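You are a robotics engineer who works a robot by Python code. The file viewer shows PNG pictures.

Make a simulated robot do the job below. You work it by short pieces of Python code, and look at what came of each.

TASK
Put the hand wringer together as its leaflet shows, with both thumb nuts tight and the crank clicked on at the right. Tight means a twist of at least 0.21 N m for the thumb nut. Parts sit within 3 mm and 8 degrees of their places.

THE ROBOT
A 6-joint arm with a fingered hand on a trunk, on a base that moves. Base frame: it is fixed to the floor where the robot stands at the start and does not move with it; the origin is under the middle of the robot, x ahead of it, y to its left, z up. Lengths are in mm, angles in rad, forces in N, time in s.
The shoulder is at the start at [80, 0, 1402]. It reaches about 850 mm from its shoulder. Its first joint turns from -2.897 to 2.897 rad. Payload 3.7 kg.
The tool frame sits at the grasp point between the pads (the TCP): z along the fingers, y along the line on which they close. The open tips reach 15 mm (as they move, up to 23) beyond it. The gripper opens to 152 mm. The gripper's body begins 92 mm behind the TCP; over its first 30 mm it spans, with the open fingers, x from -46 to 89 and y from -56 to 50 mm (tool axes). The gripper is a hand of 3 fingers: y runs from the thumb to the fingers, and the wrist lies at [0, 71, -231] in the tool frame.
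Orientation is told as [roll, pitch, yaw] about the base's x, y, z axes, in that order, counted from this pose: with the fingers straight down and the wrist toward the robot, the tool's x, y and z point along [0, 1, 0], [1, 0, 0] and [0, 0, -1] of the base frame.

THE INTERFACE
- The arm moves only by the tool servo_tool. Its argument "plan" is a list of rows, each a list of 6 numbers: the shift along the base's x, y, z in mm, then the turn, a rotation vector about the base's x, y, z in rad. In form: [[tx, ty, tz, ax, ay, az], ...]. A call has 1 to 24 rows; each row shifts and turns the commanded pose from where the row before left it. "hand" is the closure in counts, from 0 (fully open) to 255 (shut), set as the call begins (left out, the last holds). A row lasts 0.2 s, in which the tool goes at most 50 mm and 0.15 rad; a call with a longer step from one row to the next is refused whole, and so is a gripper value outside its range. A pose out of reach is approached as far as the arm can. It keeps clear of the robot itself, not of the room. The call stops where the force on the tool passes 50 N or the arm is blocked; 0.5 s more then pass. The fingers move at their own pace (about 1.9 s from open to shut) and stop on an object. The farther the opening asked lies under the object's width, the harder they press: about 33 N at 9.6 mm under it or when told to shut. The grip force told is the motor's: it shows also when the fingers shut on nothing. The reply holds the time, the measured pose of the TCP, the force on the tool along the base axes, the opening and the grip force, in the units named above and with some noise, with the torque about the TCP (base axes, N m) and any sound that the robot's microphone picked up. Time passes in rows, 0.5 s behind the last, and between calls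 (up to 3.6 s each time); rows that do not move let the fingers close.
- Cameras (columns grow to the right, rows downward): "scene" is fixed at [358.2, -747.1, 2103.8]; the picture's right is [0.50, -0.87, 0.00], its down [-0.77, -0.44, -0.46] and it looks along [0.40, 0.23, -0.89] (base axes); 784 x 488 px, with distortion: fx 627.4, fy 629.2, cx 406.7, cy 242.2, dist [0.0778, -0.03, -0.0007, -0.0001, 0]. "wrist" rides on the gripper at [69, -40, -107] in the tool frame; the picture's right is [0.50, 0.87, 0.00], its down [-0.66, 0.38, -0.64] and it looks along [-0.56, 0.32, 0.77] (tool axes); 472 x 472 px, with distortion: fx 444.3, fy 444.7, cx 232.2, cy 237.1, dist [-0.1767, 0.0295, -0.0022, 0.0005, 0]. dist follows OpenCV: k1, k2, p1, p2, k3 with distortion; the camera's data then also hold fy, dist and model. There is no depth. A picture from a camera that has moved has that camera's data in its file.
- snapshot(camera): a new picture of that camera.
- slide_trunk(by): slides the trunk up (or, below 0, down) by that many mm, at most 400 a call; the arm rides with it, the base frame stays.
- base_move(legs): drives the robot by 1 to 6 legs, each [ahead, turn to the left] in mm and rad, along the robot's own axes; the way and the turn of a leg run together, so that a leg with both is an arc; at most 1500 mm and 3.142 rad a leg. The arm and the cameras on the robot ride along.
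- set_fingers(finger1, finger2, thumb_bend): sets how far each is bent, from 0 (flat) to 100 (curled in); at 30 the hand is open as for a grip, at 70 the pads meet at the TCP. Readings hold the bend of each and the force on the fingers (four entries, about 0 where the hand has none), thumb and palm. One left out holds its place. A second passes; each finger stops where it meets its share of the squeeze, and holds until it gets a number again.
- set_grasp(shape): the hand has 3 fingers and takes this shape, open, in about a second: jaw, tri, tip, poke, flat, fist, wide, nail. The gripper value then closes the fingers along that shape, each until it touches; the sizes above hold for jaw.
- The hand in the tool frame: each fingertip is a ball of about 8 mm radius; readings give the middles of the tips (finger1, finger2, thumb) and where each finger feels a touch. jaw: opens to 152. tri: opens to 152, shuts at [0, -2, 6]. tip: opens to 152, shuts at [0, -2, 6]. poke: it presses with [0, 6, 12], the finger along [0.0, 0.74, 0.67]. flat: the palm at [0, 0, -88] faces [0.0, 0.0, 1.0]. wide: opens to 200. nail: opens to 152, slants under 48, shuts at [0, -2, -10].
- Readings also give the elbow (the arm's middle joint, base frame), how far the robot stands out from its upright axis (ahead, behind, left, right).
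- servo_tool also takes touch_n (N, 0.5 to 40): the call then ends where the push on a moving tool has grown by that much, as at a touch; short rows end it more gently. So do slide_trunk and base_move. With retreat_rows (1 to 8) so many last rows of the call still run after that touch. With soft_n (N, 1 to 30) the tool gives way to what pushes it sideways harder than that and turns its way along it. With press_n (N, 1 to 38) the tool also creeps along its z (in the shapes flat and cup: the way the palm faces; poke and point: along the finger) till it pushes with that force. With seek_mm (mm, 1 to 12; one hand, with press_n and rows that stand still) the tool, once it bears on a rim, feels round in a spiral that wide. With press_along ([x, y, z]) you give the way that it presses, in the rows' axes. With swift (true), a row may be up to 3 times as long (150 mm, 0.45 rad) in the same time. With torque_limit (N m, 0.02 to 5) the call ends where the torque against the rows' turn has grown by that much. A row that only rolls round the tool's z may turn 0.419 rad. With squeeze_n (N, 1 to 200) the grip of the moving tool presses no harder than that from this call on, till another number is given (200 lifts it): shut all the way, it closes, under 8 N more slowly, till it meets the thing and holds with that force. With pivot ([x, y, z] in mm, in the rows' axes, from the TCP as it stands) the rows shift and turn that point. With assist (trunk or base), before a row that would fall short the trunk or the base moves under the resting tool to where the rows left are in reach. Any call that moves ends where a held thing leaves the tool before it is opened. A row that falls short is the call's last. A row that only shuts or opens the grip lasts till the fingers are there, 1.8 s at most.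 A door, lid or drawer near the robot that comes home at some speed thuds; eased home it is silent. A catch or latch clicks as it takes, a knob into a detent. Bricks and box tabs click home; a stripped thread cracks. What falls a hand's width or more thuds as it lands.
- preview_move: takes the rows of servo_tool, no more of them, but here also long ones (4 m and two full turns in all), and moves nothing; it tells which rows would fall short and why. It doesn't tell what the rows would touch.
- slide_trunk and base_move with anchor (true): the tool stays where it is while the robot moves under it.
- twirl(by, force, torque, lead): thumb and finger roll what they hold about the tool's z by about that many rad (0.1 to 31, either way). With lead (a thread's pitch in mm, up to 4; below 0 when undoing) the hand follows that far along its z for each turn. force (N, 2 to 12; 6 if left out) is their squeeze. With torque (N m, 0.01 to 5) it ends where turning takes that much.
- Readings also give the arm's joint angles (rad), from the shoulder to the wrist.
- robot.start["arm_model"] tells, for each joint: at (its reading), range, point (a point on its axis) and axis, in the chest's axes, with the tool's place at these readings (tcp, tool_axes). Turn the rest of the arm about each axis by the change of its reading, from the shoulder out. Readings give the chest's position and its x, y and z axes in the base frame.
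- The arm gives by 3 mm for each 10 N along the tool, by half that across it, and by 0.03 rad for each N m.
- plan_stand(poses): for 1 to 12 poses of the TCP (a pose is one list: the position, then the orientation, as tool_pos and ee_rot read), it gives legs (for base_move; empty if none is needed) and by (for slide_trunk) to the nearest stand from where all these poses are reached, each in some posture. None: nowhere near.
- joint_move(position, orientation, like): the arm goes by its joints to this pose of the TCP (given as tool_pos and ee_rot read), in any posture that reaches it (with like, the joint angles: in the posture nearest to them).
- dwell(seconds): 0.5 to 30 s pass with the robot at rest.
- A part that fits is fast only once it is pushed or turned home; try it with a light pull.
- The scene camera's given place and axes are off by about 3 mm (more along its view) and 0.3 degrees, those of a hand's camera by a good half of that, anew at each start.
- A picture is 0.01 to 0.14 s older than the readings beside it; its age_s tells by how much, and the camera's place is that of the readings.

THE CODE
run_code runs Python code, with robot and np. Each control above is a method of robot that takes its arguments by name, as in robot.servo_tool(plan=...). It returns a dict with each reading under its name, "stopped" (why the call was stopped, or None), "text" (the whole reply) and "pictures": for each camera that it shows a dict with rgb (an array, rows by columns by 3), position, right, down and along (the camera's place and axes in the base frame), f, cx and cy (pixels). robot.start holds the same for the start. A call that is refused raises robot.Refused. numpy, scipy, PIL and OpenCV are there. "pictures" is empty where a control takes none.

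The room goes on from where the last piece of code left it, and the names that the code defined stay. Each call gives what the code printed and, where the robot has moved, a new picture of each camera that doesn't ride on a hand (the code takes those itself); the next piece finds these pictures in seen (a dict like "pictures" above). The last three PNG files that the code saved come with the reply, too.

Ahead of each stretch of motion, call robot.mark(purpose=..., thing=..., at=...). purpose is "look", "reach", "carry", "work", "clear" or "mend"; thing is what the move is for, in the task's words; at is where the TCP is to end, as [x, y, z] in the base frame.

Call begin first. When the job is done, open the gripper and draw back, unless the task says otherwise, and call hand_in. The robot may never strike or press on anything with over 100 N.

Request:
begin()

```text
The code runs in /workdir/runs/start0.
clock: 0.0
tool_pos: [306.7, -426.8, 922.6]
ee_rot: [-0.001, 0.0, 0.0]
ft_force: [0.9, 0.7, 0.7]
ft_torque: [-0.02, 0.03, -0.01]
finger_gap: 151.8
gripper_force: 0.0
shape: jaw
bend: [30.0, 30.0, 30.0]
finger forces: [0.0, 0.0, 0.0, 0.0, 0.0, 0.0]
fingertips: [[72.9, 42.0, 5.9], [-72.8, 42.6, 5.7], [-0.2, -84.0, 5.6]]
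joint angles: [0.96, 0.745, 0.0, 0.876, -0.614, -1.99, -1.11]
elbow: [227.6, -210.5, 1175.0]
trunk travel left (down, up): [-763.0, 77.0]
robot x, y, heading: [-1.2, 0.2, 0.004]
stands out: [438.0, 268.0, 304.0, 512.0]
chest position: [0.2, -0.6, 1402.2]
chest axes: [[1.0, 0.0, 0.0], [0.0, 1.0, 0.0001], [0.0, -0.0001, 1.0]]
at 0 s; pictures: scene
```

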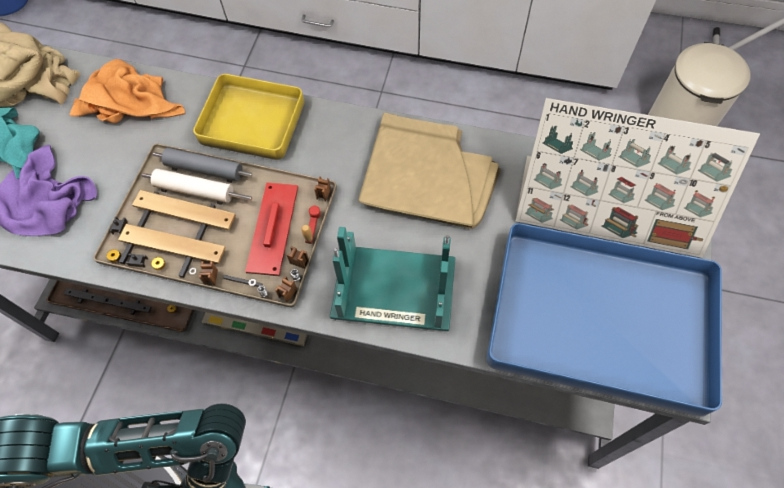

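```python
import numpy as np, cv2
from PIL import Image
print(robot.start.keys())
for k,v in robot.start.items():
    if k not in('pictures','text'): print(k,v)
p=robot.start['pictures']
for c in p: print(c,{k:(v if k!='rgb' else v.shape) for k,v in p[c].items()})
def save(name,rgb,box=None,s=1):
    if box: rgb=rgb[box[1]:box[3],box[0]:box[2]]
    im=cv2.resize(rgb,None,fx=s,fy=s,interpolation=cv2.INTER_CUBIC)
    Image.fromarray(im).save(name)
sc=p['scene']['rgb']
save('a.png',sc,(505,90,770,270),5)
save('b.png',sc,(85,135,345,315),5)
w=robot.snapshot(camera='wrist')
print(w.keys())
save('c.png',w['pictures']['wrist']['rgb'],None,2)
```

```text
dict_keys(['stopped', 'text', 'clock', 'tool_pos', 'ee_rot', 'ft_force', 'ft_torque', 'finger_gap', 'gripper_force', 'shape', 'bend', 'finger forces', 'fingertips', 'joint angles', 'elbow', 'trunk travel left (down, up)', 'robot x, y, heading', 'stands out', 'chest position', 'chest axes', 'pictures', 'arm_model'])
stopped None
clock 0.0
tool_pos [306.7, -426.8, 922.6]
ee_rot [-0.001, 0.0, 0.0]
ft_force [0.9, 0.7, 0.7]
ft_torque [-0.02, 0.03, -0.01]
finger_gap 151.8
gripper_force 0.0
shape jaw
bend [30.0, 30.0, 30.0]
finger forces [0.0, 0.0, 0.0, 0.0, 0.0, 0.0]
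fingertips [[72.9, 42.0, 5.9], [-72.8, 42.6, 5.7], [-0.2, -84.0, 5.6]]
joint angles [0.96, 0.745, 0.0, 0.876, -0.614, -1.99, -1.11]
elbow [227.6, -210.5, 1175.0]
trunk travel left (down, up) [-763.0, 77.0]
robot x, y, heading [-1.2, 0.2, 0.004]
stands out [438.0, 268.0, 304.0, 512.0]
chest position [0.2, -0.6, 1402.2]
chest axes [[1.0, 0.0, 0.0], [0.0, 1.0, 0.0001], [0.0, -0.0001, 1.0]]
arm_model {'at': [0.96028, 0.74438, 0.0, 0.87685, -0.61436, -1.9895, -1.1102], 'range': [[-2.86234, 2.86234], [-1.15192, 2.16421], [0.0, 0.0], [0.03491, 2.56563], [-2.86234, 2.86234], [-2.00713, 0.95993], [-3.00197, 3.00197]], 'point': [[80.0, 0.2, 98.3], [80.0, 0.2, 0.1], [119.8, -56.6, -75.2], [227.3, -210.4, -227.2], [276.3, -280.4, -258.0], [378.2, -426.0, -249.0], [333.2, -426.0, -302.6]], 'axis': [[0.0, -0.0001, -1.0], [-0.8194, -0.5733, 0.0001], [0.0, 0.0, 0.0], [-0.8194, -0.5733, 0.0001], [0.5725, -0.8183, 0.0505], [-0.6862, -0.4445, 0.5758], [-0.6428, -0.0001, -0.7661]], 'slides': [False, False, False, False, False, False, False], 'tcp': [307.5, -426.1, -479.5], 'tool_axes': [[0.0, 1.0, 0.0], [1.0, 0.0, 0.0], [0.0, 0.0, -1.0]]}
scene {'position': array([ 358.2, -747.1, 2103.8]), 'right': array([ 0.4975, -0.8675,  0.    ]), 'down': array([-0.7716, -0.4425, -0.457 ]), 'along': array([ 0.3964,  0.2274, -0.8895]), 'f': 627.4, 'cx': 406.7, 'cy': 242.2, 'fy': 629.2, 'dist': array([ 0.0778, -0.03  , -0.0007, -0.0001,  0.    ]), 'model': 'radial', 'age_s': 0.08, 'rgb': (488, 784, 3)}
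wrist {'position': array([ 269.1, -358.7, 1029.6]), 'right': array([0.866 , 0.5   , 0.0023]), 'down': array([ 0.3813, -0.6633,  0.6439]), 'along': array([ 0.3236, -0.5567, -0.765 ]), 'f': 444.3, 'cx': 232.2, 'cy': 237.1, 'fy': 444.7, 'dist': array([-0.1767,  0.0295, -0.0022,  0.0005,  0.    ]), 'model': 'radial', 'age_s': 0.089, 'rgb': (472, 472, 3)}
dict_keys(['stopped', 'text', 'taken', 'pictures'])
at 0 s; pictures: a.png, b.png, c.png
```

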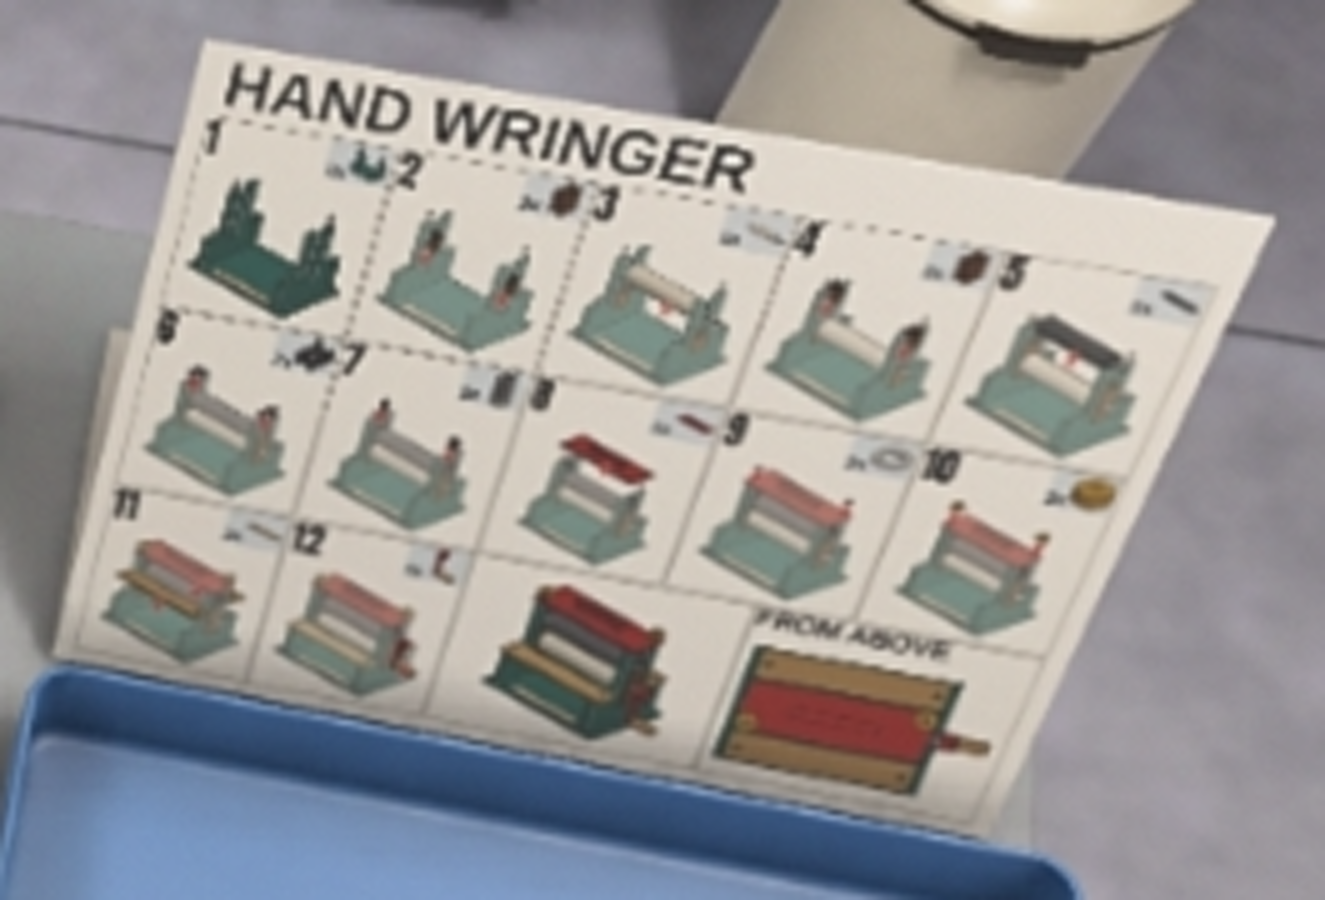

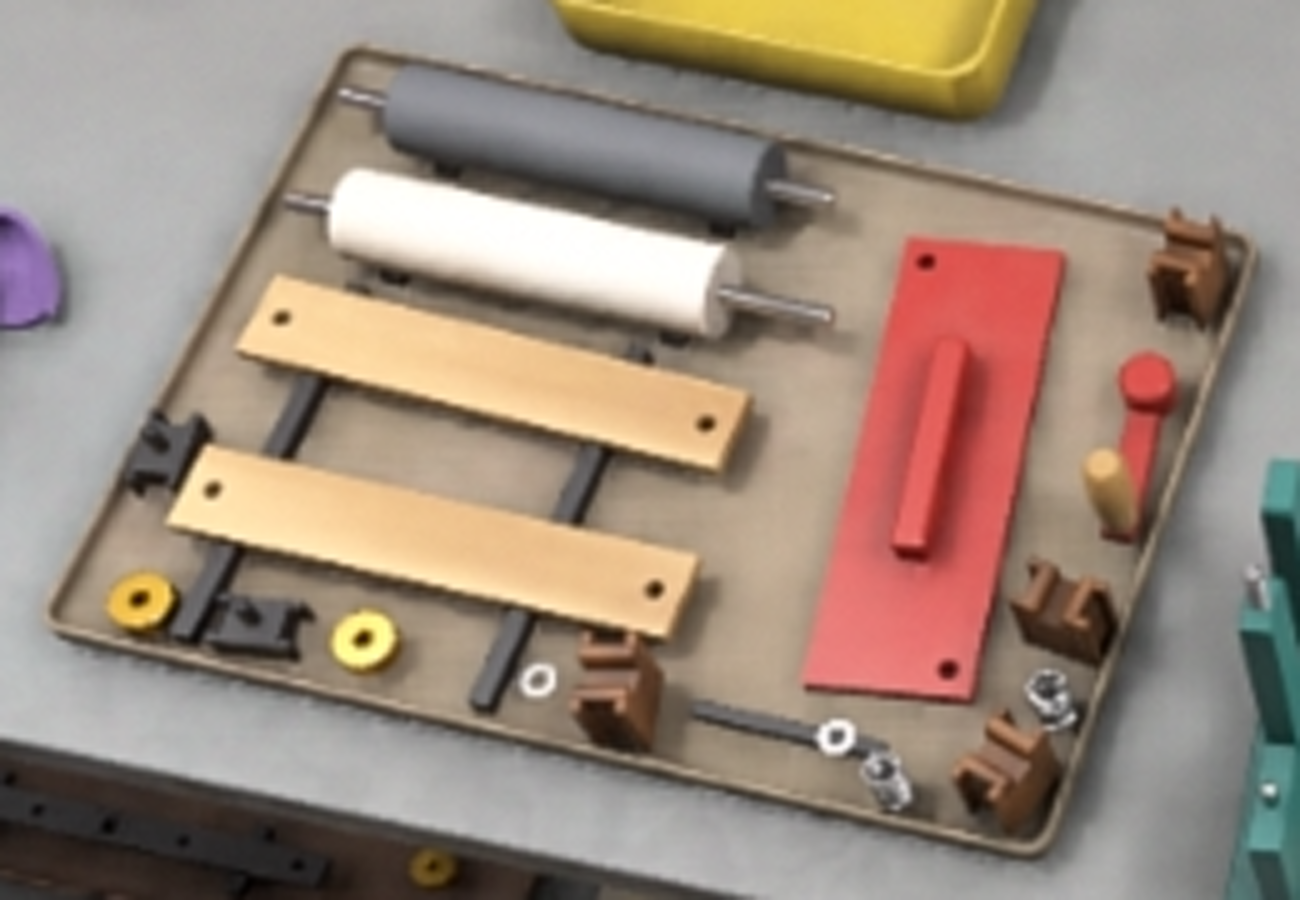

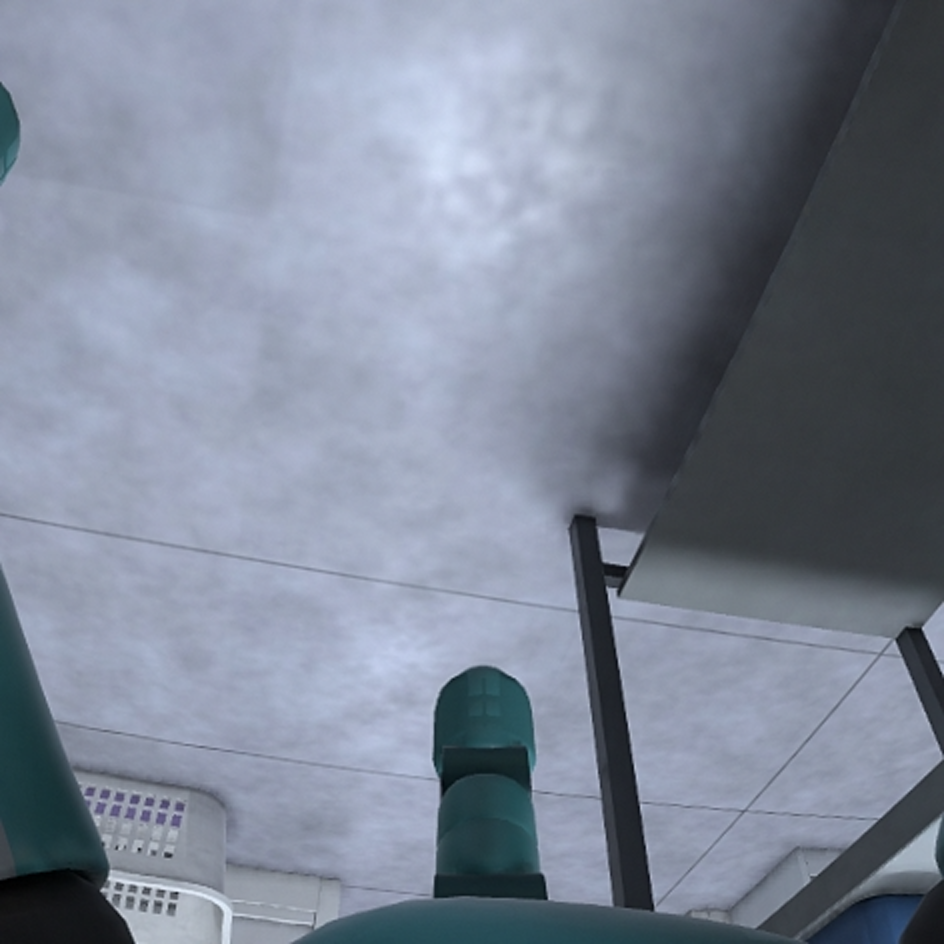

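```python
def cam_of(pic): return {k:v for k,v in pic.items() if k!='rgb'}
def Kd(c): return np.array([[c['f'],0,c['cx']],[0,c['fy'],c['cy']],[0,0,1.]]), np.array(c['dist'],float)
def Rc(c):
    R=np.array([c['right'],c['down'],c['along']],float)
    u,s,vt=np.linalg.svd(R); return u@vt
def proj(c,P):
    P=np.atleast_2d(np.array(P,float)); K,d=Kd(c)
    Q=(P-c['position'])@Rc(c).T
    uv,_=cv2.projectPoints(Q,np.zeros(3),np.zeros(3),K,d)
    return uv.reshape(-1,2)
def ray(c,uv):
    K,d=Kd(c); uv=np.atleast_2d(np.array(uv,float))
    n=cv2.undistortPointsIter(uv.reshape(-1,1,2),K,d,None,None,(3,50,1e-10)).reshape(-1,2)
    v=np.c_[n,np.ones(len(n))]@Rc(c)
    return v/np.linalg.norm(v,axis=1)[:,None]
def onz(c,uv,z):
    v=ray(c,uv); t=(z-c['position'][2])/v[:,2]
    return c['position']+v*t[:,None]
def snap(cam,n=1):
    ims=[]
    for i in range(n):
        p=robot.snapshot(camera=cam)['pictures'][cam]; ims.append(p['rgb'].astype(float))
    p=dict(p); p['rgb']=np.clip(np.mean(ims,0)+.5,0,255).astype(np.uint8); return p
S0=snap('scene',12)
def save(name,rgb,box=None,s=1):
    if box: rgb=rgb[box[1]:box[3],box[0]:box[2]]
    im=cv2.resize(rgb,None,fx=s,fy=s,interpolation=cv2.INTER_LANCZOS4)
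    Image.fromarray(im).save(name)
save('a.png',S0['rgb'],(505,90,770,270),5)
save('b.png',S0['rgb'],(315,215,470,340),8)
save('c.png',S0['rgb'],(180,165,345,315),7)
for z in (750,800,850,900):
    print(z,onz(S0,[[0,267],[490,367],[330,320],[449,331],[95,260],[293,306],[336,180],[155,145],[543,98],[759,133]],z).round(0)[:,:2].tolist())
print(onz(S0,[[595,464],[50,340]],0))
```

```text
750 [[436.0, 384.0], [786.0, -712.0], [702.0, -348.0], [814.0, -596.0], [556.0, 211.0], [689.0, -256.0], [1026.0, -156.0], [882.0, 307.0], [1529.0, -504.0], [1693.0, -1037.0]]
800 [[434.0, 342.0], [770.0, -714.0], [690.0, -363.0], [797.0, -601.0], [549.0, 176.0], [677.0, -274.0], [1001.0, -178.0], [862.0, 268.0], [1485.0, -513.0], [1643.0, -1026.0]]
850 [[431.0, 301.0], [755.0, -715.0], [677.0, -378.0], [780.0, -607.0], [541.0, 141.0], [664.0, -292.0], [977.0, -200.0], [843.0, 229.0], [1442.0, -522.0], [1594.0, -1016.0]]
900 [[428.0, 259.0], [739.0, -716.0], [664.0, -393.0], [764.0, -613.0], [534.0, 105.0], [652.0, -311.0], [952.0, -222.0], [824.0, 190.0], [1399.0, -531.0], [1545.0, -1005.0]]
[[  910.78743928 -1114.63754817     0.        ]
 [  363.2746949    661.9647601      0.        ]]
at 0 s; pictures: a.png, b.png, c.png
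```

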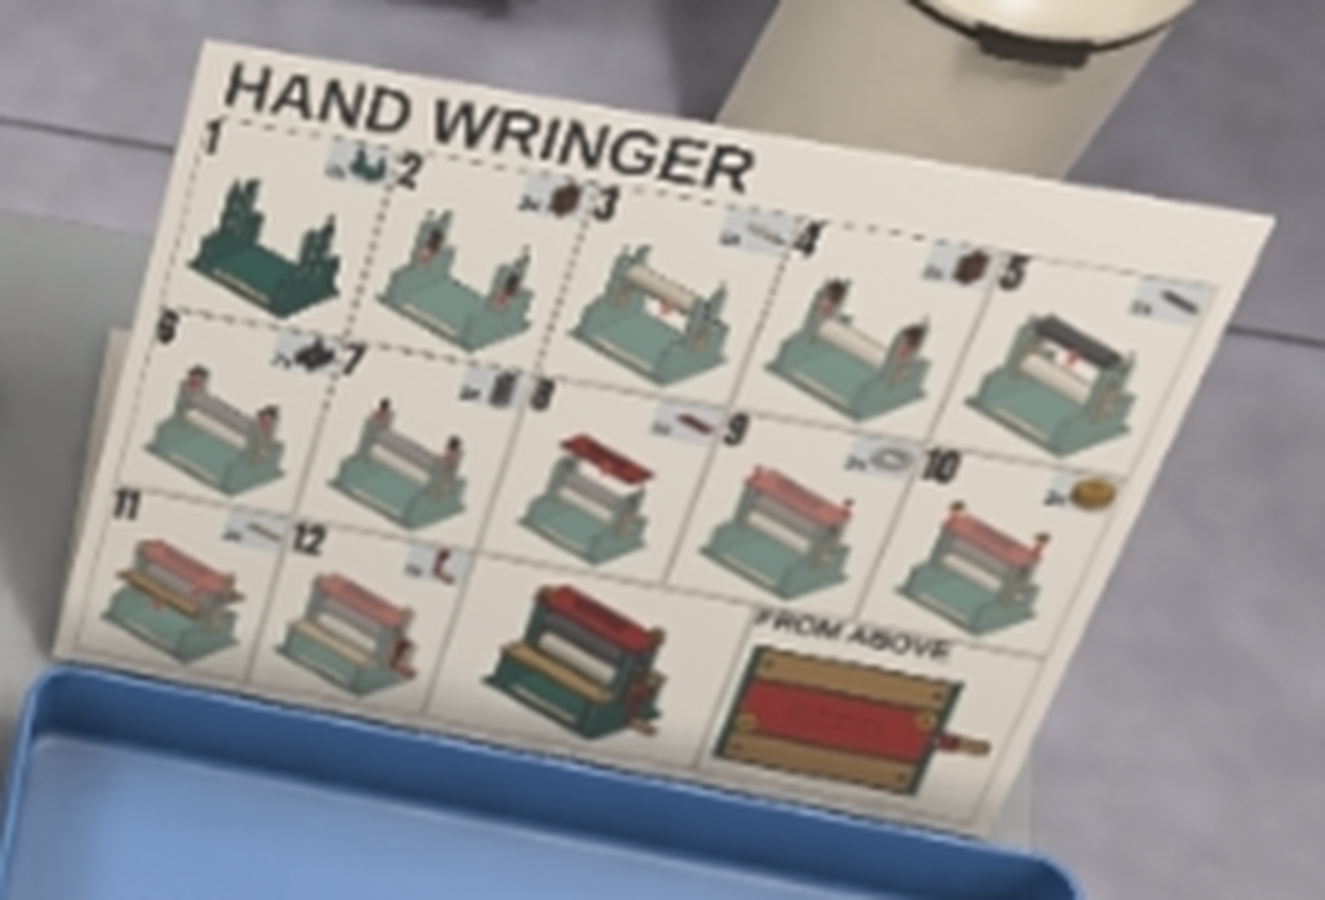

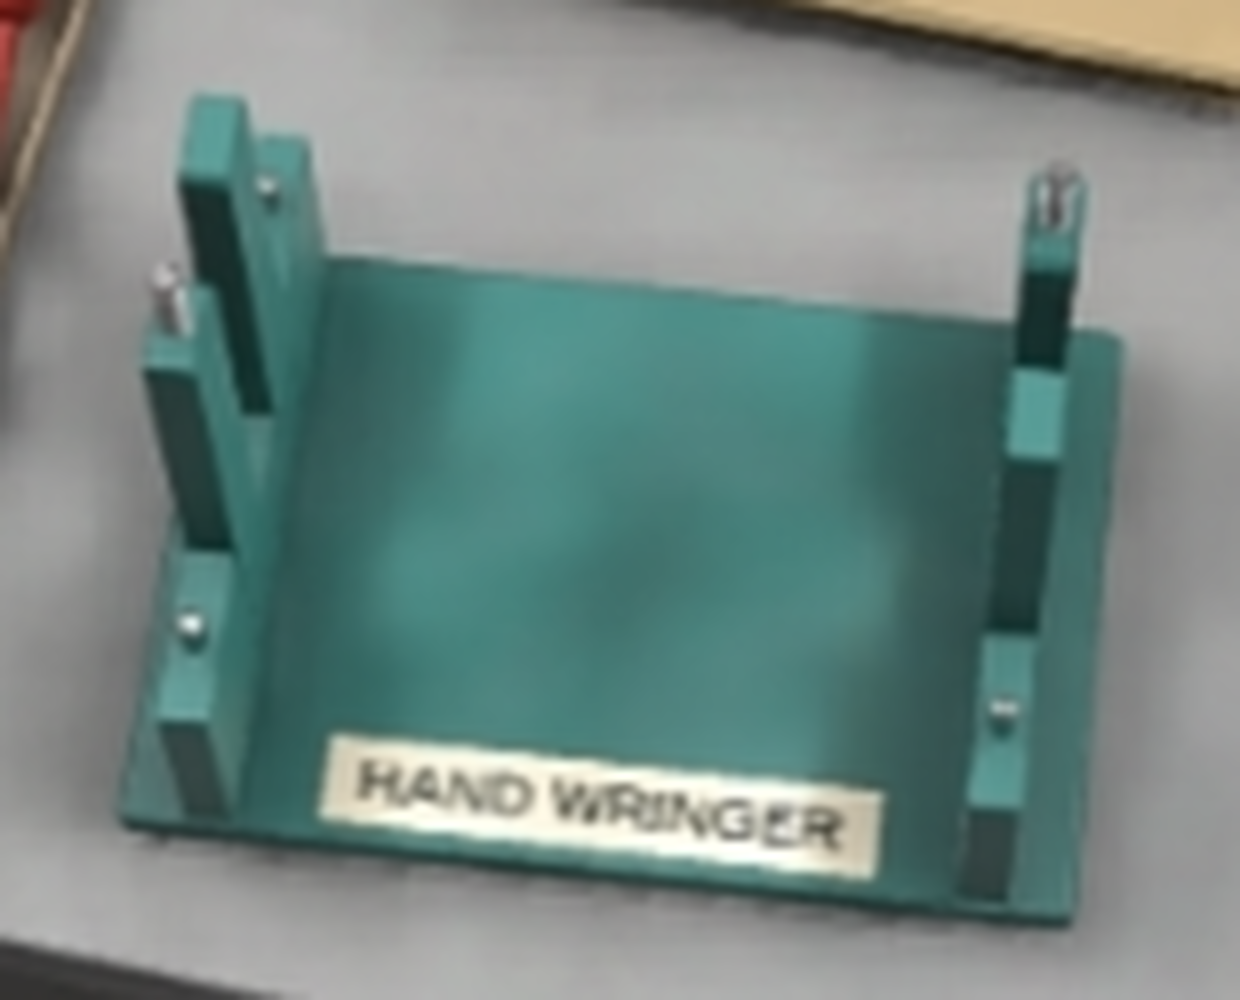

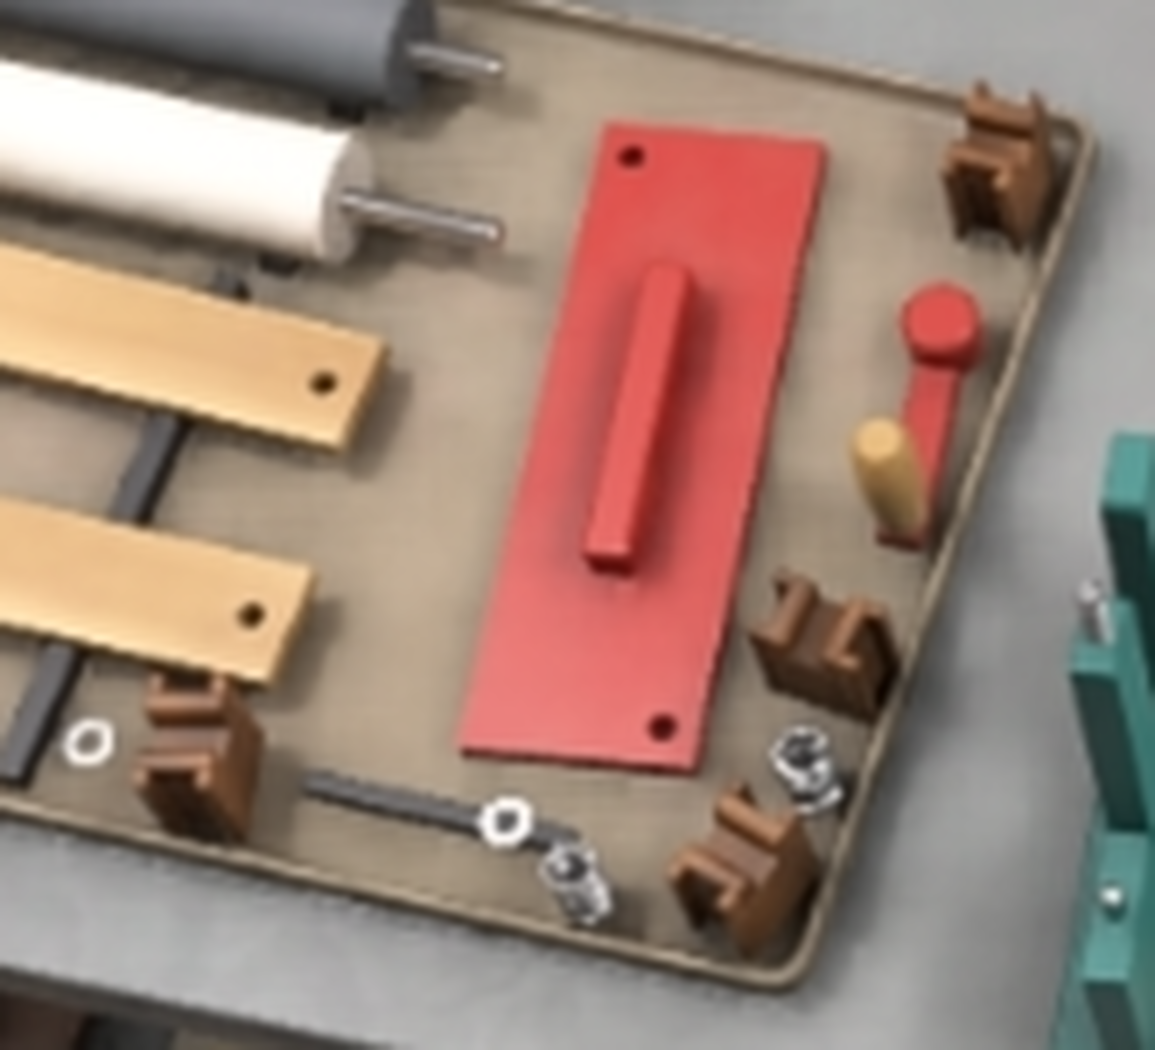

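```python
from scipy.spatial.transform import Rotation as Rot
from scipy.optimize import least_squares
W0=snap('wrist',4)
save('a.png',S0['rgb'],(540,360,760,488),6)
save('b.png',S0['rgb'],(0,230,330,488),4)
def tri(obs):
    A=np.zeros((3,3));b=np.zeros(3)
    for c,uv in obs:
        v=ray(c,uv)[0]; M=np.eye(3)-np.outer(v,v); A+=M; b+=M@c['position']
    P=np.linalg.solve(A,b)
    return P,[ (proj(c,P)[0]-uv).round(1).tolist() for c,uv in obs]
print('shelf corner',tri([(S0,[612,437]),(W0,[310,297])]))
print('foot',tri([(S0,[593,463]),(W0,[291,260])]))
AM=robot.start['arm_model']
def fk(q):
    # chest frame
    R=np.eye(3);t=np.zeros(3); pts=[]
    for i in range(7):
        ax=np.array(AM['axis'][i]); p=np.array(AM['point'][i])
        pts.append(R@p+t)
        if np.linalg.norm(ax)<.5: continue
        Ri=Rot.from_rotvec(ax/np.linalg.norm(ax)*(q[i]-AM['at'][i])).as_matrix()
        t=t+R@(p-Ri@p); R=R@Ri
    return R@np.array(AM['tcp'])+t, R@np.array(AM['tool_axes']).T, pts
print(fk([0]*7))
R0=np.array([[0,1,0],[1,0,0],[0,0,-1.]]).T
def Rtool(rpy): return Rot.from_euler('xyz',rpy).as_matrix()@R0
def rpy_of(R): return Rot.from_matrix(R@R0.T).as_euler('xyz')
print(robot.plan_stand(poses=[[770,-470,1000,0,0,1.99],[900,-200,900,0,0,1.99],[600,100,900,0,0,1.99]]))
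```

```text
shelf corner (array([  977.712738  , -1108.7149    ,   120.95849456]), [[-0.0, -0.2], [-0.2, -0.0]])
foot (array([  917.41625969, -1107.73925325,   -11.73530871]), [[-0.3, -1.6], [-1.4, -0.0]])
(array([ 1.73942291e+02, -2.45175568e-02, -8.24954637e+02]), array([[ 1.29382609e-05,  7.66076086e-01,  6.42749897e-01],
       [ 9.99999992e-01,  6.93358710e-05, -1.02769077e-04],
       [-1.23294556e-04,  6.42749894e-01, -7.66076079e-01]]), [array([80. ,  0.2, 98.3]), array([79.99195396,  0.19580971,  0.10000042]), array([  79.97864264,    0.23741201, -102.27366852]), array([ 1.14991127e+02,  1.29796357e-01, -3.41206304e+02]), array([ 7.99159035e+01,  1.41214452e-01, -4.24987976e+02]), array([ 7.99449467e+01,  1.26251502e-01, -6.02931700e+02]), array([ 7.99279913e+01,  9.54442239e-02, -6.72917119e+02])])
{'stopped': None, 'text': 'legs: None\nby: None', 'legs': None, 'by': None, 'pictures': {}}
at 0 s; pictures: scene, a.png, b.png
```

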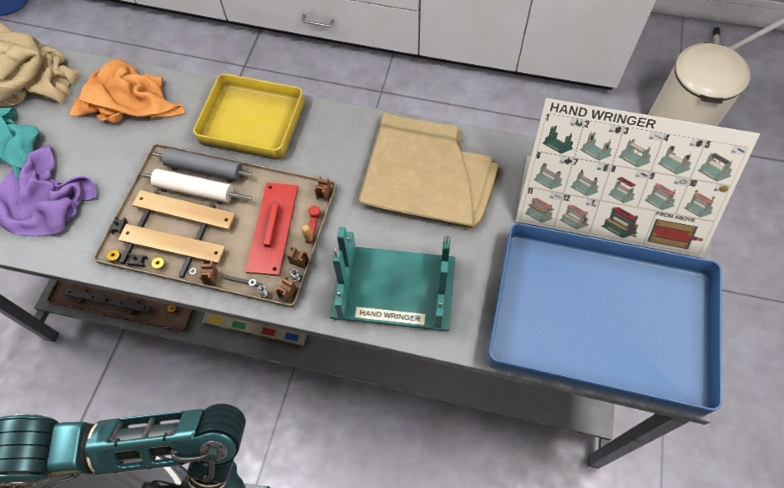

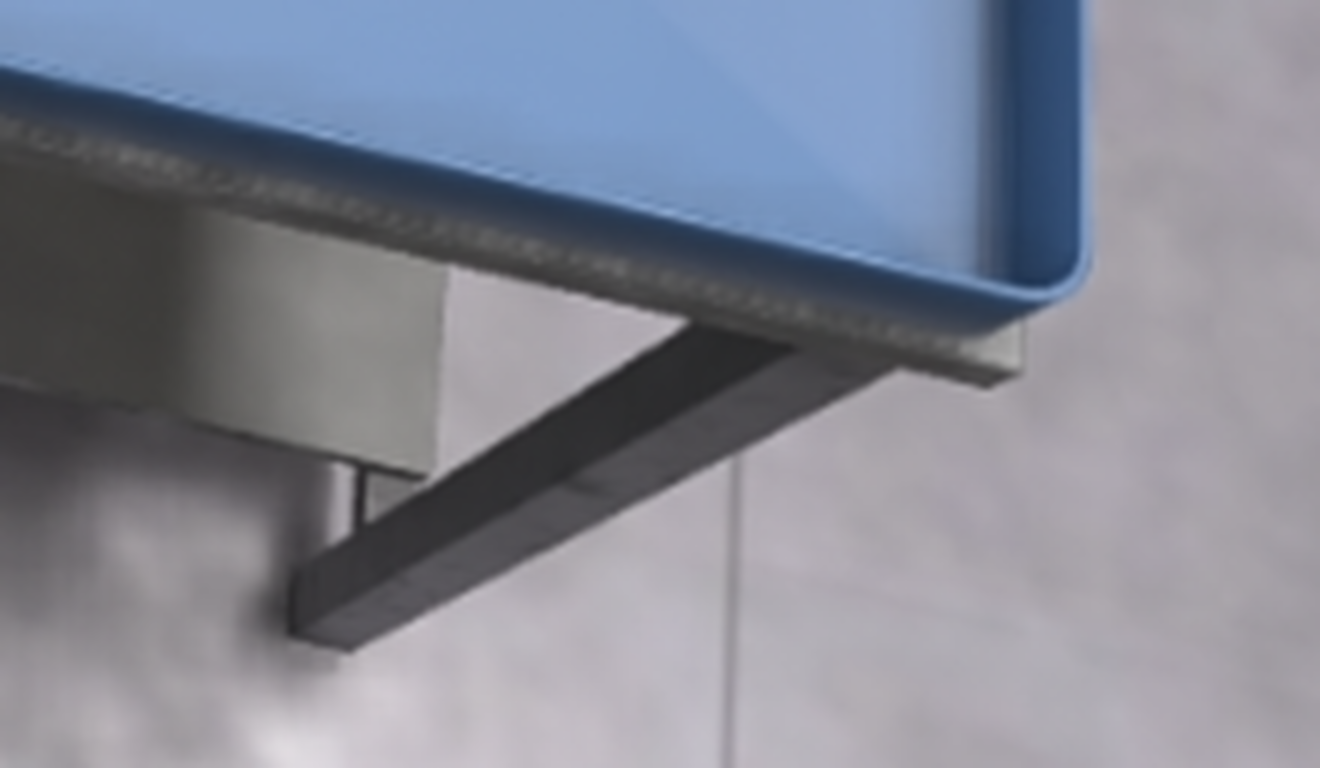

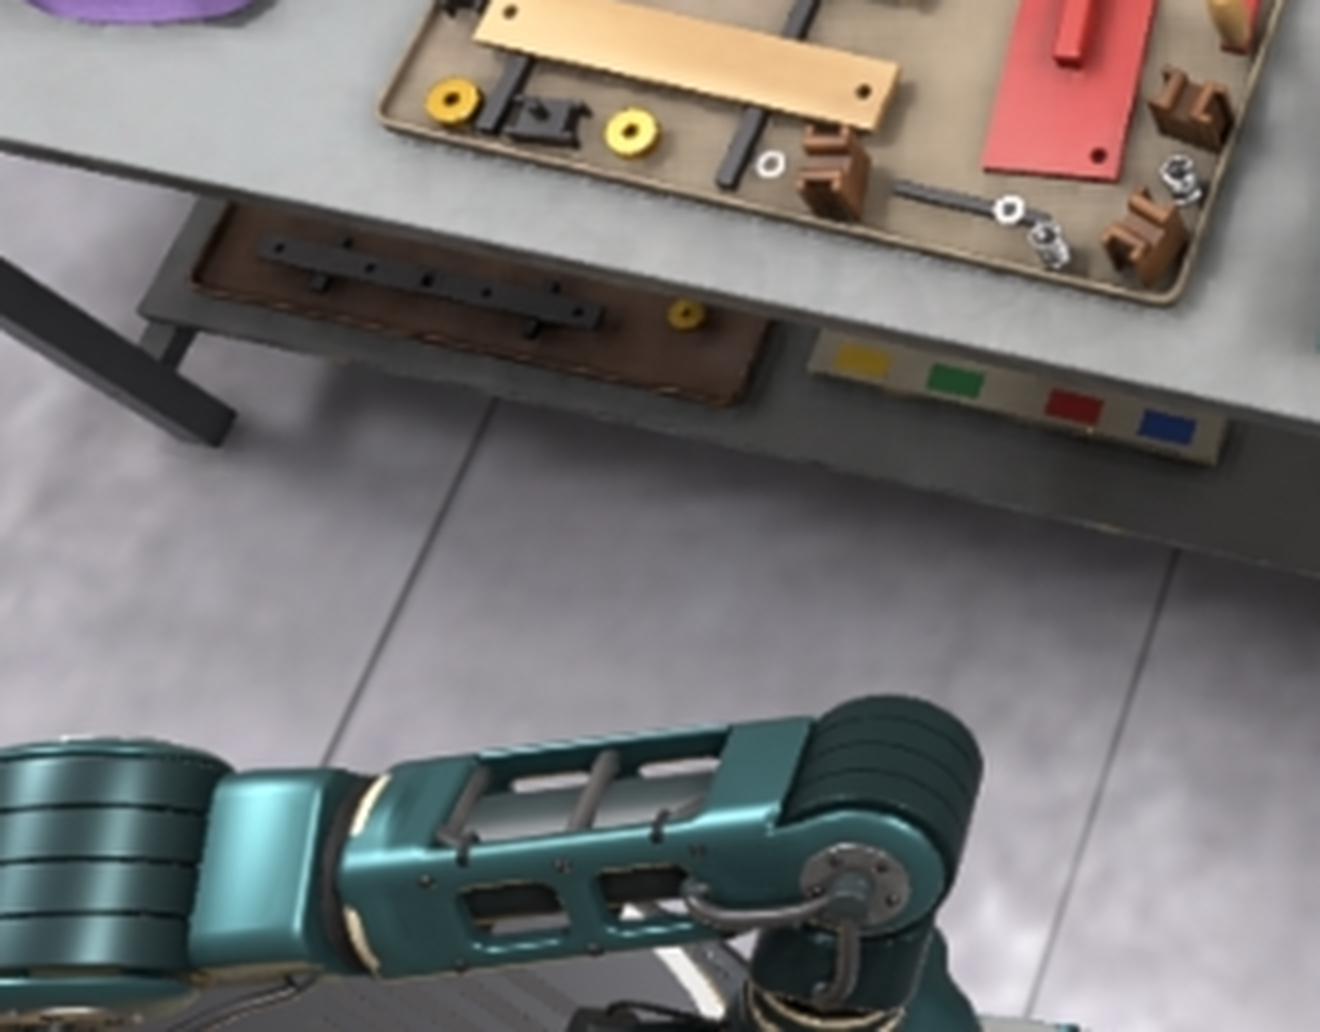

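```python
for z in (750,800,850,900):
    P=onz(S0,[[710,421.5],[0,266],[330,335.5]],z); print(z,P.round(0).tolist())
print(onz(S0,[[598.5,468.3],[588.5,465.5],[54.5,341.5],[45,339]],0).round(0))
def endpose(legs,x=0,y=0,h=0):
    for a,t in legs:
        if abs(t)<1e-6: x+=a*np.cos(h); y+=a*np.sin(h)
        else:
            r=a/t; x+=r*(np.sin(h+t)-np.sin(h)); y-=r*(np.cos(h+t)-np.cos(h))
        h+=t
    return x,y,h
n=np.array([.953,.304])
for pose in ([770,-470,1000,0,0,1.9],[770,-470,1000,0,0,-1.2],[900,-200,900,0,0,1.9],[950,-200,900,0,0,.3],[1000,-200,900,0,0,2.5],[1100,-200,900,0,0,2.5],[1200,-200,900,0,0,2.5],[800,100,900,0,0,.3]):
    r=robot.plan_stand(poses=[pose]); 
    if r['legs'] is not None:
        e=endpose(r['legs']); print(pose,r['legs'],r['by'],np.round(e,2),'d',n@e[:2])
    else: print(pose,None)
```

```text
750 [[912.0, -1156.0, 750.0], [438.0, 386.0, 750.0], [672.0, -368.0, 750.0]]
800 [[892.0, -1141.0, 800.0], [435.0, 344.0, 800.0], [660.0, -382.0, 800.0]]
850 [[872.0, -1126.0, 850.0], [432.0, 302.0, 850.0], [649.0, -396.0, 850.0]]
900 [[851.0, -1111.0, 900.0], [429.0, 261.0, 900.0], [637.0, -410.0, 900.0]]
[[  904. -1129.     0.]
 [  896. -1099.     0.]
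 [  367.   645.     0.]
 [  358.   679.     0.]]
[770, -470, 1000, 0, 0, 1.9] [[0.0, -0.464], [335.4, 0.0], [0.0, 0.464]] 0.0 [ 299.94 -150.1     0.  ] d 240.21017000691575
[770, -470, 1000, 0, 0, -1.2] [[0.0, -1.152], [738.7, 0.0], [0.0, 1.152]] 0.0 [ 300.4  -674.86    0.  ] d 81.12402114520859
[900, -200, 900, 0, 0, 1.9] [[0.0, -0.541], [437.3, 0.0], [0.0, 0.541]] -100.0 [ 374.85 -225.21    0.  ] d 288.7701744586799
[950, -200, 900, 0, 0, 0.3] None
[1000, -200, 900, 0, 0, 2.5] [[0.0, -0.541], [437.3, 0.0], [0.0, 0.541]] -200.0 [ 374.85 -225.21    0.  ] d 288.7701744586799
[1100, -200, 900, 0, 0, 2.5] None
[1200, -200, 900, 0, 0, 2.5] None
[800, 100, 900, 0, 0, 0.3] None
at 0 s; pictures: scene
```

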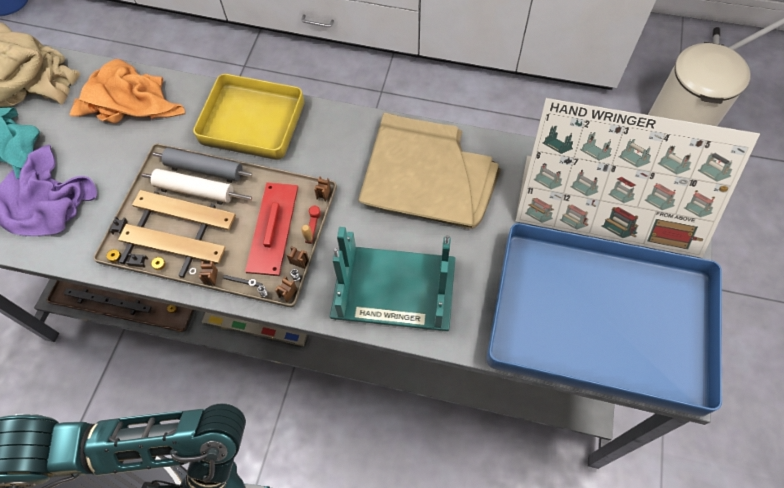

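```python
TA=np.radians(17.5); nT=np.array([np.cos(TA),np.sin(TA),0]); tT=np.array([np.sin(TA),-np.cos(TA),0])
def tn(P): P=np.array(P,float); return np.round([P@tT,P@nT,P[2]],0)
items=dict(blkA=([323,184],835),blkB=([297,256],835),blkC=([286,288],835),blkD=([207,270],835),
 white=([192,185],835),grey=([201,164],835),capA=([117,225],810),capB=([136,259],810),sprA=([295,273],825),sprB=([262,289],825),
 plate=([271,224],810),wasA=([192.5,270.5],795),wasB=([252.5,282],800),nutA=([113,255],805),nutB=([158,262.5],805),
 brdA=([184,209.5],810),brdB=([171,243],810),crank=([314.5,211.5],815),frameFL=([330,317],800),frameFR=([449.5,329],800),frameBR=([455.5,257],800),
 studL=([336,251],970),studR=([447,238],970),leafBL=([516,221],830),leafBR=([704,256],830),towel=([430,170],800),blueL=([489,350],860))
for k,(uv,z) in items.items():
    P=onz(S0,uv,z)[0]; print(k,P.round(0),tn(P))
```

```text
blkA [ 959. -173.  835.] [453. 863. 835.]
blkB [ 771. -227.  835.] [448. 667. 835.]
blkC [ 695. -250.  835.] [447. 588. 835.]
blkD [645. -75. 835.] [265. 592. 835.]
white [803.  92. 835.] [153. 793. 835.]
grey [860. 111. 835.] [153. 854. 835.]
capA [640. 188. 810.] [ 13. 666. 810.]
capB [594.  92. 810.] [ 90. 594. 810.]
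sprA [ 737. -242.  825.] [453. 630. 825.]
sprB [ 670. -202.  825.] [394. 578. 825.]
plate [ 818. -117.  810.] [357. 745. 810.]
wasA [637. -26. 795.] [216. 599. 795.]
wasB [ 679. -163.  800.] [359. 599. 800.]
nutA [577. 147. 805.] [ 34. 594. 805.]
nutB [612.  48. 805.] [139. 598. 805.]
brdA [748.  82. 810.] [147. 738. 810.]
brdB [664.  51. 810.] [151. 649. 810.]
crank [ 895. -188.  815.] [448. 797. 815.]
frameFL [ 696. -359.  800.] [552. 555. 800.]
frameFR [ 802. -600.  800.] [813. 584. 800.]
frameBR [ 962. -531.  800.] [795. 758. 800.]
studL [ 775. -344.  970.] [561. 636. 970.]
studR [ 913. -524.  970.] [774. 713. 970.]
leafBL [1100. -614.  830.] [916. 864. 830.]
leafBR [ 1225. -1012.   830.] [1333.  864.  830.]
towel [1142. -364.  800.] [691. 980. 800.]
blueL [ 782. -698.  860.] [901. 536. 860.]
at 0 s; pictures: none, as the robot has not moved
```

```python
def TN(t,n,z): return t*tT+n*nT+np.array([0,0,z])
res=[]
for t in (250,350,450,550,650):
  for nn in (880,920,950,980):
    P=TN(t,nn,900); r=robot.plan_stand(poses=[[*P,0,0,2.6]])
    if r['legs'] is not None:
        e=endpose(r['legs']); print(t,nn,r['by'],np.round(e,2),'d',round(nT[:2]@e[:2]))
    else: print(t,nn,None)
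```

```text
250 880 -200.0 [300.   0.   0.] d 286
250 920 -200.0 [300.04  74.7    0.  ] d 309
250 950 -200.0 [300.04  74.7    0.  ] d 309
250 980 -200.0 [300.04  74.7    0.  ] d 309
350 880 -200.0 [ 374.85 -225.21    0.  ] d 290
350 920 -200.0 [ 374.85 -225.21    0.  ] d 290
350 950 -200.0 [ 374.85 -225.21    0.  ] d 290
350 980 -200.0 [ 374.85 -225.21    0.  ] d 290
450 880 -200.0 [ 374.85 -225.21    0.  ] d 290
450 920 -200.0 [ 374.85 -225.21    0.  ] d 290
450 950 -200.0 [ 374.85 -225.21    0.  ] d 290
450 980 -200.0 [ 374.85 -225.21    0.  ] d 290
550 880 -200.0 [ 374.85 -225.21    0.  ] d 290
550 920 -200.0 [ 374.85 -225.21    0.  ] d 290
550 950 -200.0 [ 374.85 -225.21    0.  ] d 290
550 980 -200.0 [ 450.18 -449.82    0.  ] d 294
650 880 -200.0 [ 450.18 -449.82    0.  ] d 294
650 920 -200.0 [ 450.18 -449.82    0.  ] d 294
650 950 -200.0 [ 450.18 -449.82    0.  ] d 294
650 980 -200.0 [ 450.18 -449.82    0.  ] d 294
at 0 s; pictures: scene
```

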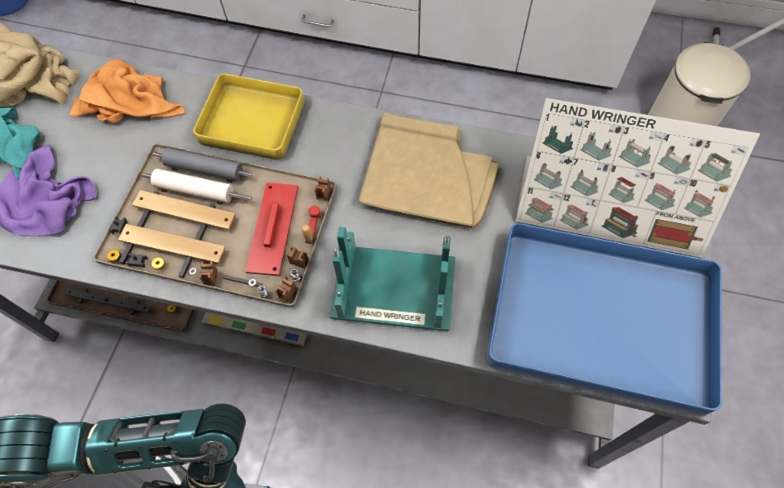

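```python
RNG=np.array(AM['range'])
_,Rz0,P0=fk([0]*7); T0=fk([0]*7)[0]
WR=Rz0.T@(P0[5]-T0)   # wrist in tool
print('wrist in tool',WR)
L1=np.hypot(35,341.3); L2=np.hypot(35,261.7); a1=np.arctan2(35,341.3); a2=np.arctan2(35,261.7)
def ik(P,R,base,zc):
    # base=(x,y,h); returns list of (q,margin,elbow)
    Rb=Rot.from_euler('z',base[2]).as_matrix()
    p=Rb.T@(np.array(P,float)-[base[0],base[1],zc]); Rr=Rb.T@R
    w=p+Rr@WR-[80,0,0]; r=np.hypot(w[0],w[1]); D=np.linalg.norm(w)
    if D>L1+L2-1: return []
    q1=-np.arctan2(w[1],w[0])
    g=np.arccos((D*D-L1*L1-L2*L2)/(2*L1*L2))
    q4=g+a1+a2
    q2=np.arctan2(r,-w[2])-np.arctan2(L2*np.sin(g),L1+L2*np.cos(g))-a1
    Ra=Rot.from_euler('z',-q1).as_matrix()@Rot.from_euler('y',-(q2+q4)).as_matrix()
    M=Ra.T@Rr@Rz0.T
    a,b,c=Rot.from_matrix(M).as_euler('ZYZ')
    out=[]
    wrap=lambda x:(x+np.pi)%(2*np.pi)-np.pi
    for (A,B,C) in ((a,b,c),(a+np.pi,-b,c+np.pi)):
        q=np.array([q1,q2,0,q4,wrap(-A),-B,wrap(-C)])
        m=np.minimum(q-RNG[:,0],RNG[:,1]-q); m[2]=9
        e=Rb@np.array([80+L1*np.sin(q2+a1)*np.cos(q1),-L1*np.sin(q2+a1)*np.sin(q1),-L1*np.cos(q2+a1)])+[base[0],base[1],zc]
        out.append((q,m.min(),e,D))
    return sorted(out,key=lambda o:-o[1])
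print(ik([306.7,-426.8,922.6],Rtool([0,0,0]),(0,0,0),1402)[0])
def yawrange(P,base,zc):
    s=''
    for y in range(-180,180,15):
        o=ik(P,Rtool([0,0,np.radians(y)+TA]),base,zc)
        s+= '.' if not o else ('#' if o[0][1]>0.08 and o[0][3]<595 else 'x')
        if y%90==75: s+=' '
    return s
for zc in (1400,1320,1250):
  b=TN(450,280,0); base=(b[0],b[1],TA); print('zc',zc,'   yaw -180 | -90 | 0 | 90')
  for k,(uv,z) in items.items():
    if k[:4] in('leaf','towe','blue','fram'): continue
    P=onz(S0,uv,z)[0]; print('%6s'%k,yawrange(P,base,zc),'  ',yawrange(P+[0,0,110],base,zc))
```

```text
wrist in tool [ 1.22178676e-01  7.06961114e+01 -2.30503260e+02]
(array([ 0.96208399,  0.74422974,  0.        ,  0.87783756, -0.61509407,
       -1.98931796, -1.11214718]), np.float64(0.01781203668800102), array([ 226.92401155, -210.79366791, 1174.64553138]), np.float64(576.5830361386353))
zc 1400    yaw -180 | -90 | 0 | 90
  blkA x##### ...... ...... .#####     x##### ##xx.. ...xx# ###### 
  blkB x##### #xxxxx xxxxxx ######     x####x xxxxxx xxxxxx xx#### 
  blkC x##### #xxxxx xxxxxx ######     x####x xxxxxx xxxxxx xx#### 
  blkD ###x## ####xx xxxxxx xx####     ##xx## ##xxxx xxxxxx xxxxx# 
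 white ##x### #..... ...... ....x#     ##xx## ####x. ...... .x#### 
  grey ...... ...... ...... ......     ##x### #x.... ...... ....## 
  capA .x##x# x..... ...... ......     ###xx# ####x. ...... ...x## 
  capB ####x# ###### #x.... .x####     ####x# ####xx xxxxxx xxxx## 
  sprA x##### #xxxxx xxxxxx ######     x####x xxxxxx xxxxxx xx#### 
  sprB #x#### ##xxxx xxxxxx x#####     #x#### xxxxxx xxxxxx xxx### 
 plate #x#### ####xx xxxxx# ######     #x#### #xxxxx xxxxxx xx#### 
  wasA ###x## #####x xxxxxx xx####     ###x## ###xxx xxxxxx xxxx## 
  wasB #x#### ###xxx xxxxxx x#####     #xx### #xxxxx xxxxxx xxx### 
  nutA ####x# ####x. ...... ....x#     ####x# ###### xxxxxx xxx### 
  nutB ###xx# ###### #xxxxx x#####     ###xx# ####xx xxxxxx xxxx## 
  brdA ###x## ##x... ...... ...x##     ##xx## ####xx xx..xx xx#### 
  brdB ###x## ###### #xxxxx ######     ###x## ####xx xxxxxx xxxx## 
 crank x##### ###x.. ...x## ######     x##### #xxxxx xxxxxx ###### 
 studL ###xxx xxxxxx xxxxxx x###xx     xxxxxx xxxxxx xxxxxx xxxxxx 
 studR ####xx xxxxxx xxxx## ###x##     #xxxxx xxxxxx xxxxxx ###xx# 
zc 1320    yaw -180 | -90 | 0 | 90
  blkA x##### ##x... ....x# ######     x##### xxxxxx xxxxxx x##### 
  blkB x##### xxxxxx xxxxxx x#####     xx#xxx xxxxxx xxxxxx xxxx#x 
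  blkC x####x xxxxxx xxxxxx xx####     xxxxxx xxxxxx xxxxxx xxxxxx 
  blkD ##xx## ##xxxx xxxxxx xxxx##     x#xx#x xxxxxx xxxxxx xxxxxx 
 white ##x### ###x.. ...... ..####     ##xx## ###xxx x....x xxx### 
  grey ##x### x..... ...... ....x#     ##x### ##x... ...... ..x### 
  capA ####x# ###x.. ...... ....x#     ###xx# #####x x..... .xx### 
  capB ####x# #####x xxxxxx xxxx##     ###xx# ###xxx xxxxxx xxxxxx 
  sprA x##### xxxxxx xxxxxx x#####     xxxxxx xxxxxx xxxxxx xxxxxx 
  sprB #x#### xxxxxx xxxxxx xx####     xxxxxx xxxxxx xxxxxx xxxxxx 
 plate #x#### ##xxxx xxxxxx x#####     xx#### xxxxxx xxxxxx xxx### 
  wasA ###x## ####xx xxxxxx xxx###     ###x## #xxxxx xxxxxx xxxxxx 
  wasB #x#### #xxxxx xxxxxx xx####     xxxx#x xxxxxx xxxxxx xxxxxx 
  nutA ####x# ###### #x.... .x####     ####x# ####xx xxxxxx xxxxx# 
  nutB ###xx# ####xx xxxxxx xxxx##     ###xx# ##xxxx xxxxxx xxxxxx 
  brdA ##xx## #####x ...... x#####     ##xx## ###xxx xxxxxx xxxx## 
  brdB ###x## ####xx xxxxxx xxx###     ###xx# ##xxxx xxxxxx xxxxx# 
 crank x##### #xxxxx xxxxxx ######     x####x xxxxxx xxxxxx xx#### 
 studL xxxxxx xxxxxx xxxxxx xxxxxx     xxxxxx xxxxxx xxxxxx xxxxxx 
 studR ##xxxx xxxxxx xxxxx# ###xx#     xxxxxx xxxxxx xxxxxx xxxxxx 
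zc 1250    yaw -180 | -90 | 0 | 90
  blkA x##### #xxxxx xxxxxx ######     xx###x xxxxxx xxxxxx xx###x 
  blkB x###xx xxxxxx xxxxxx xxx###     xxxxxx xxxxxx xxxxxx xxxxxx 
  blkC xxxxxx xxxxxx xxxxxx xxxxxx     xxxxxx xxxxxx xxxxxx xxxxxx 
  blkD ##xx## #xxxxx xxxxxx xxxxx#     xxxxxx xxxxxx xxxxxx xxxxxx 
 white ##xx## ####xx ...... xx####     ##xx## #xxxxx xxxxxx xxxx## 
  grey ##x### ##.... ...... ...###     ##x### ###x.. ...... .x#### 
  capA ###xx# #####x ...... ..x###     ###xx# ###xxx xx.... xxxxx# 
  capB ###xx# ####xx xxxxxx xxxxx#     x##xx# #xxxxx xxxxxx xxxxxx 
  sprA x###xx xxxxxx xxxxxx xxx###     xxxxxx xxxxxx xxxxxx xxxxxx 
  sprB xxxxxx xxxxxx xxxxxx xxxxxx     xxxxxx xxxxxx xxxxxx xxxxxx 
 plate #x#### xxxxxx xxxxxx xx####     xxxxxx xxxxxx xxxxxx xxxxxx 
  wasA ###x## ##xxxx xxxxxx xxxxx#     xxxxxx xxxxxx xxxxxx xxxxxx 
  wasB #xx### xxxxxx xxxxxx xxxx##     xxxxxx xxxxxx xxxxxx xxxxxx 
  nutA ####x# #####x xxxxxx xxxx##     ###xxx ###xxx xxxxxx xxxxxx 
  nutB ###xx# ###xxx xxxxxx xxxxx#     xx#xx# xxxxxx xxxxxx xxxxxx 
  brdA ##xx## ###xxx xxxxxx xxx###     ##xx## #xxxxx xxxxxx xxxxx# 
  brdB ###x## ###xxx xxxxxx xxxx##     x#xxx# xxxxxx xxxxxx xxxxxx 
 crank x##### xxxxxx xxxxxx x#####     xx#xxx xxxxxx xxxxxx xxxx#x 
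 studL xxxxxx xxxxxx xxxxxx xxxxxx     xxxxxx xxxxxx xxxxxx xxxxxx 
 studR xxxxxx xxxxxx xxxxxx x#xxx#     xxxxxx xxxxxx xxxxxx xxxxxx
at 0 s; pictures: none, as the robot has not moved
```

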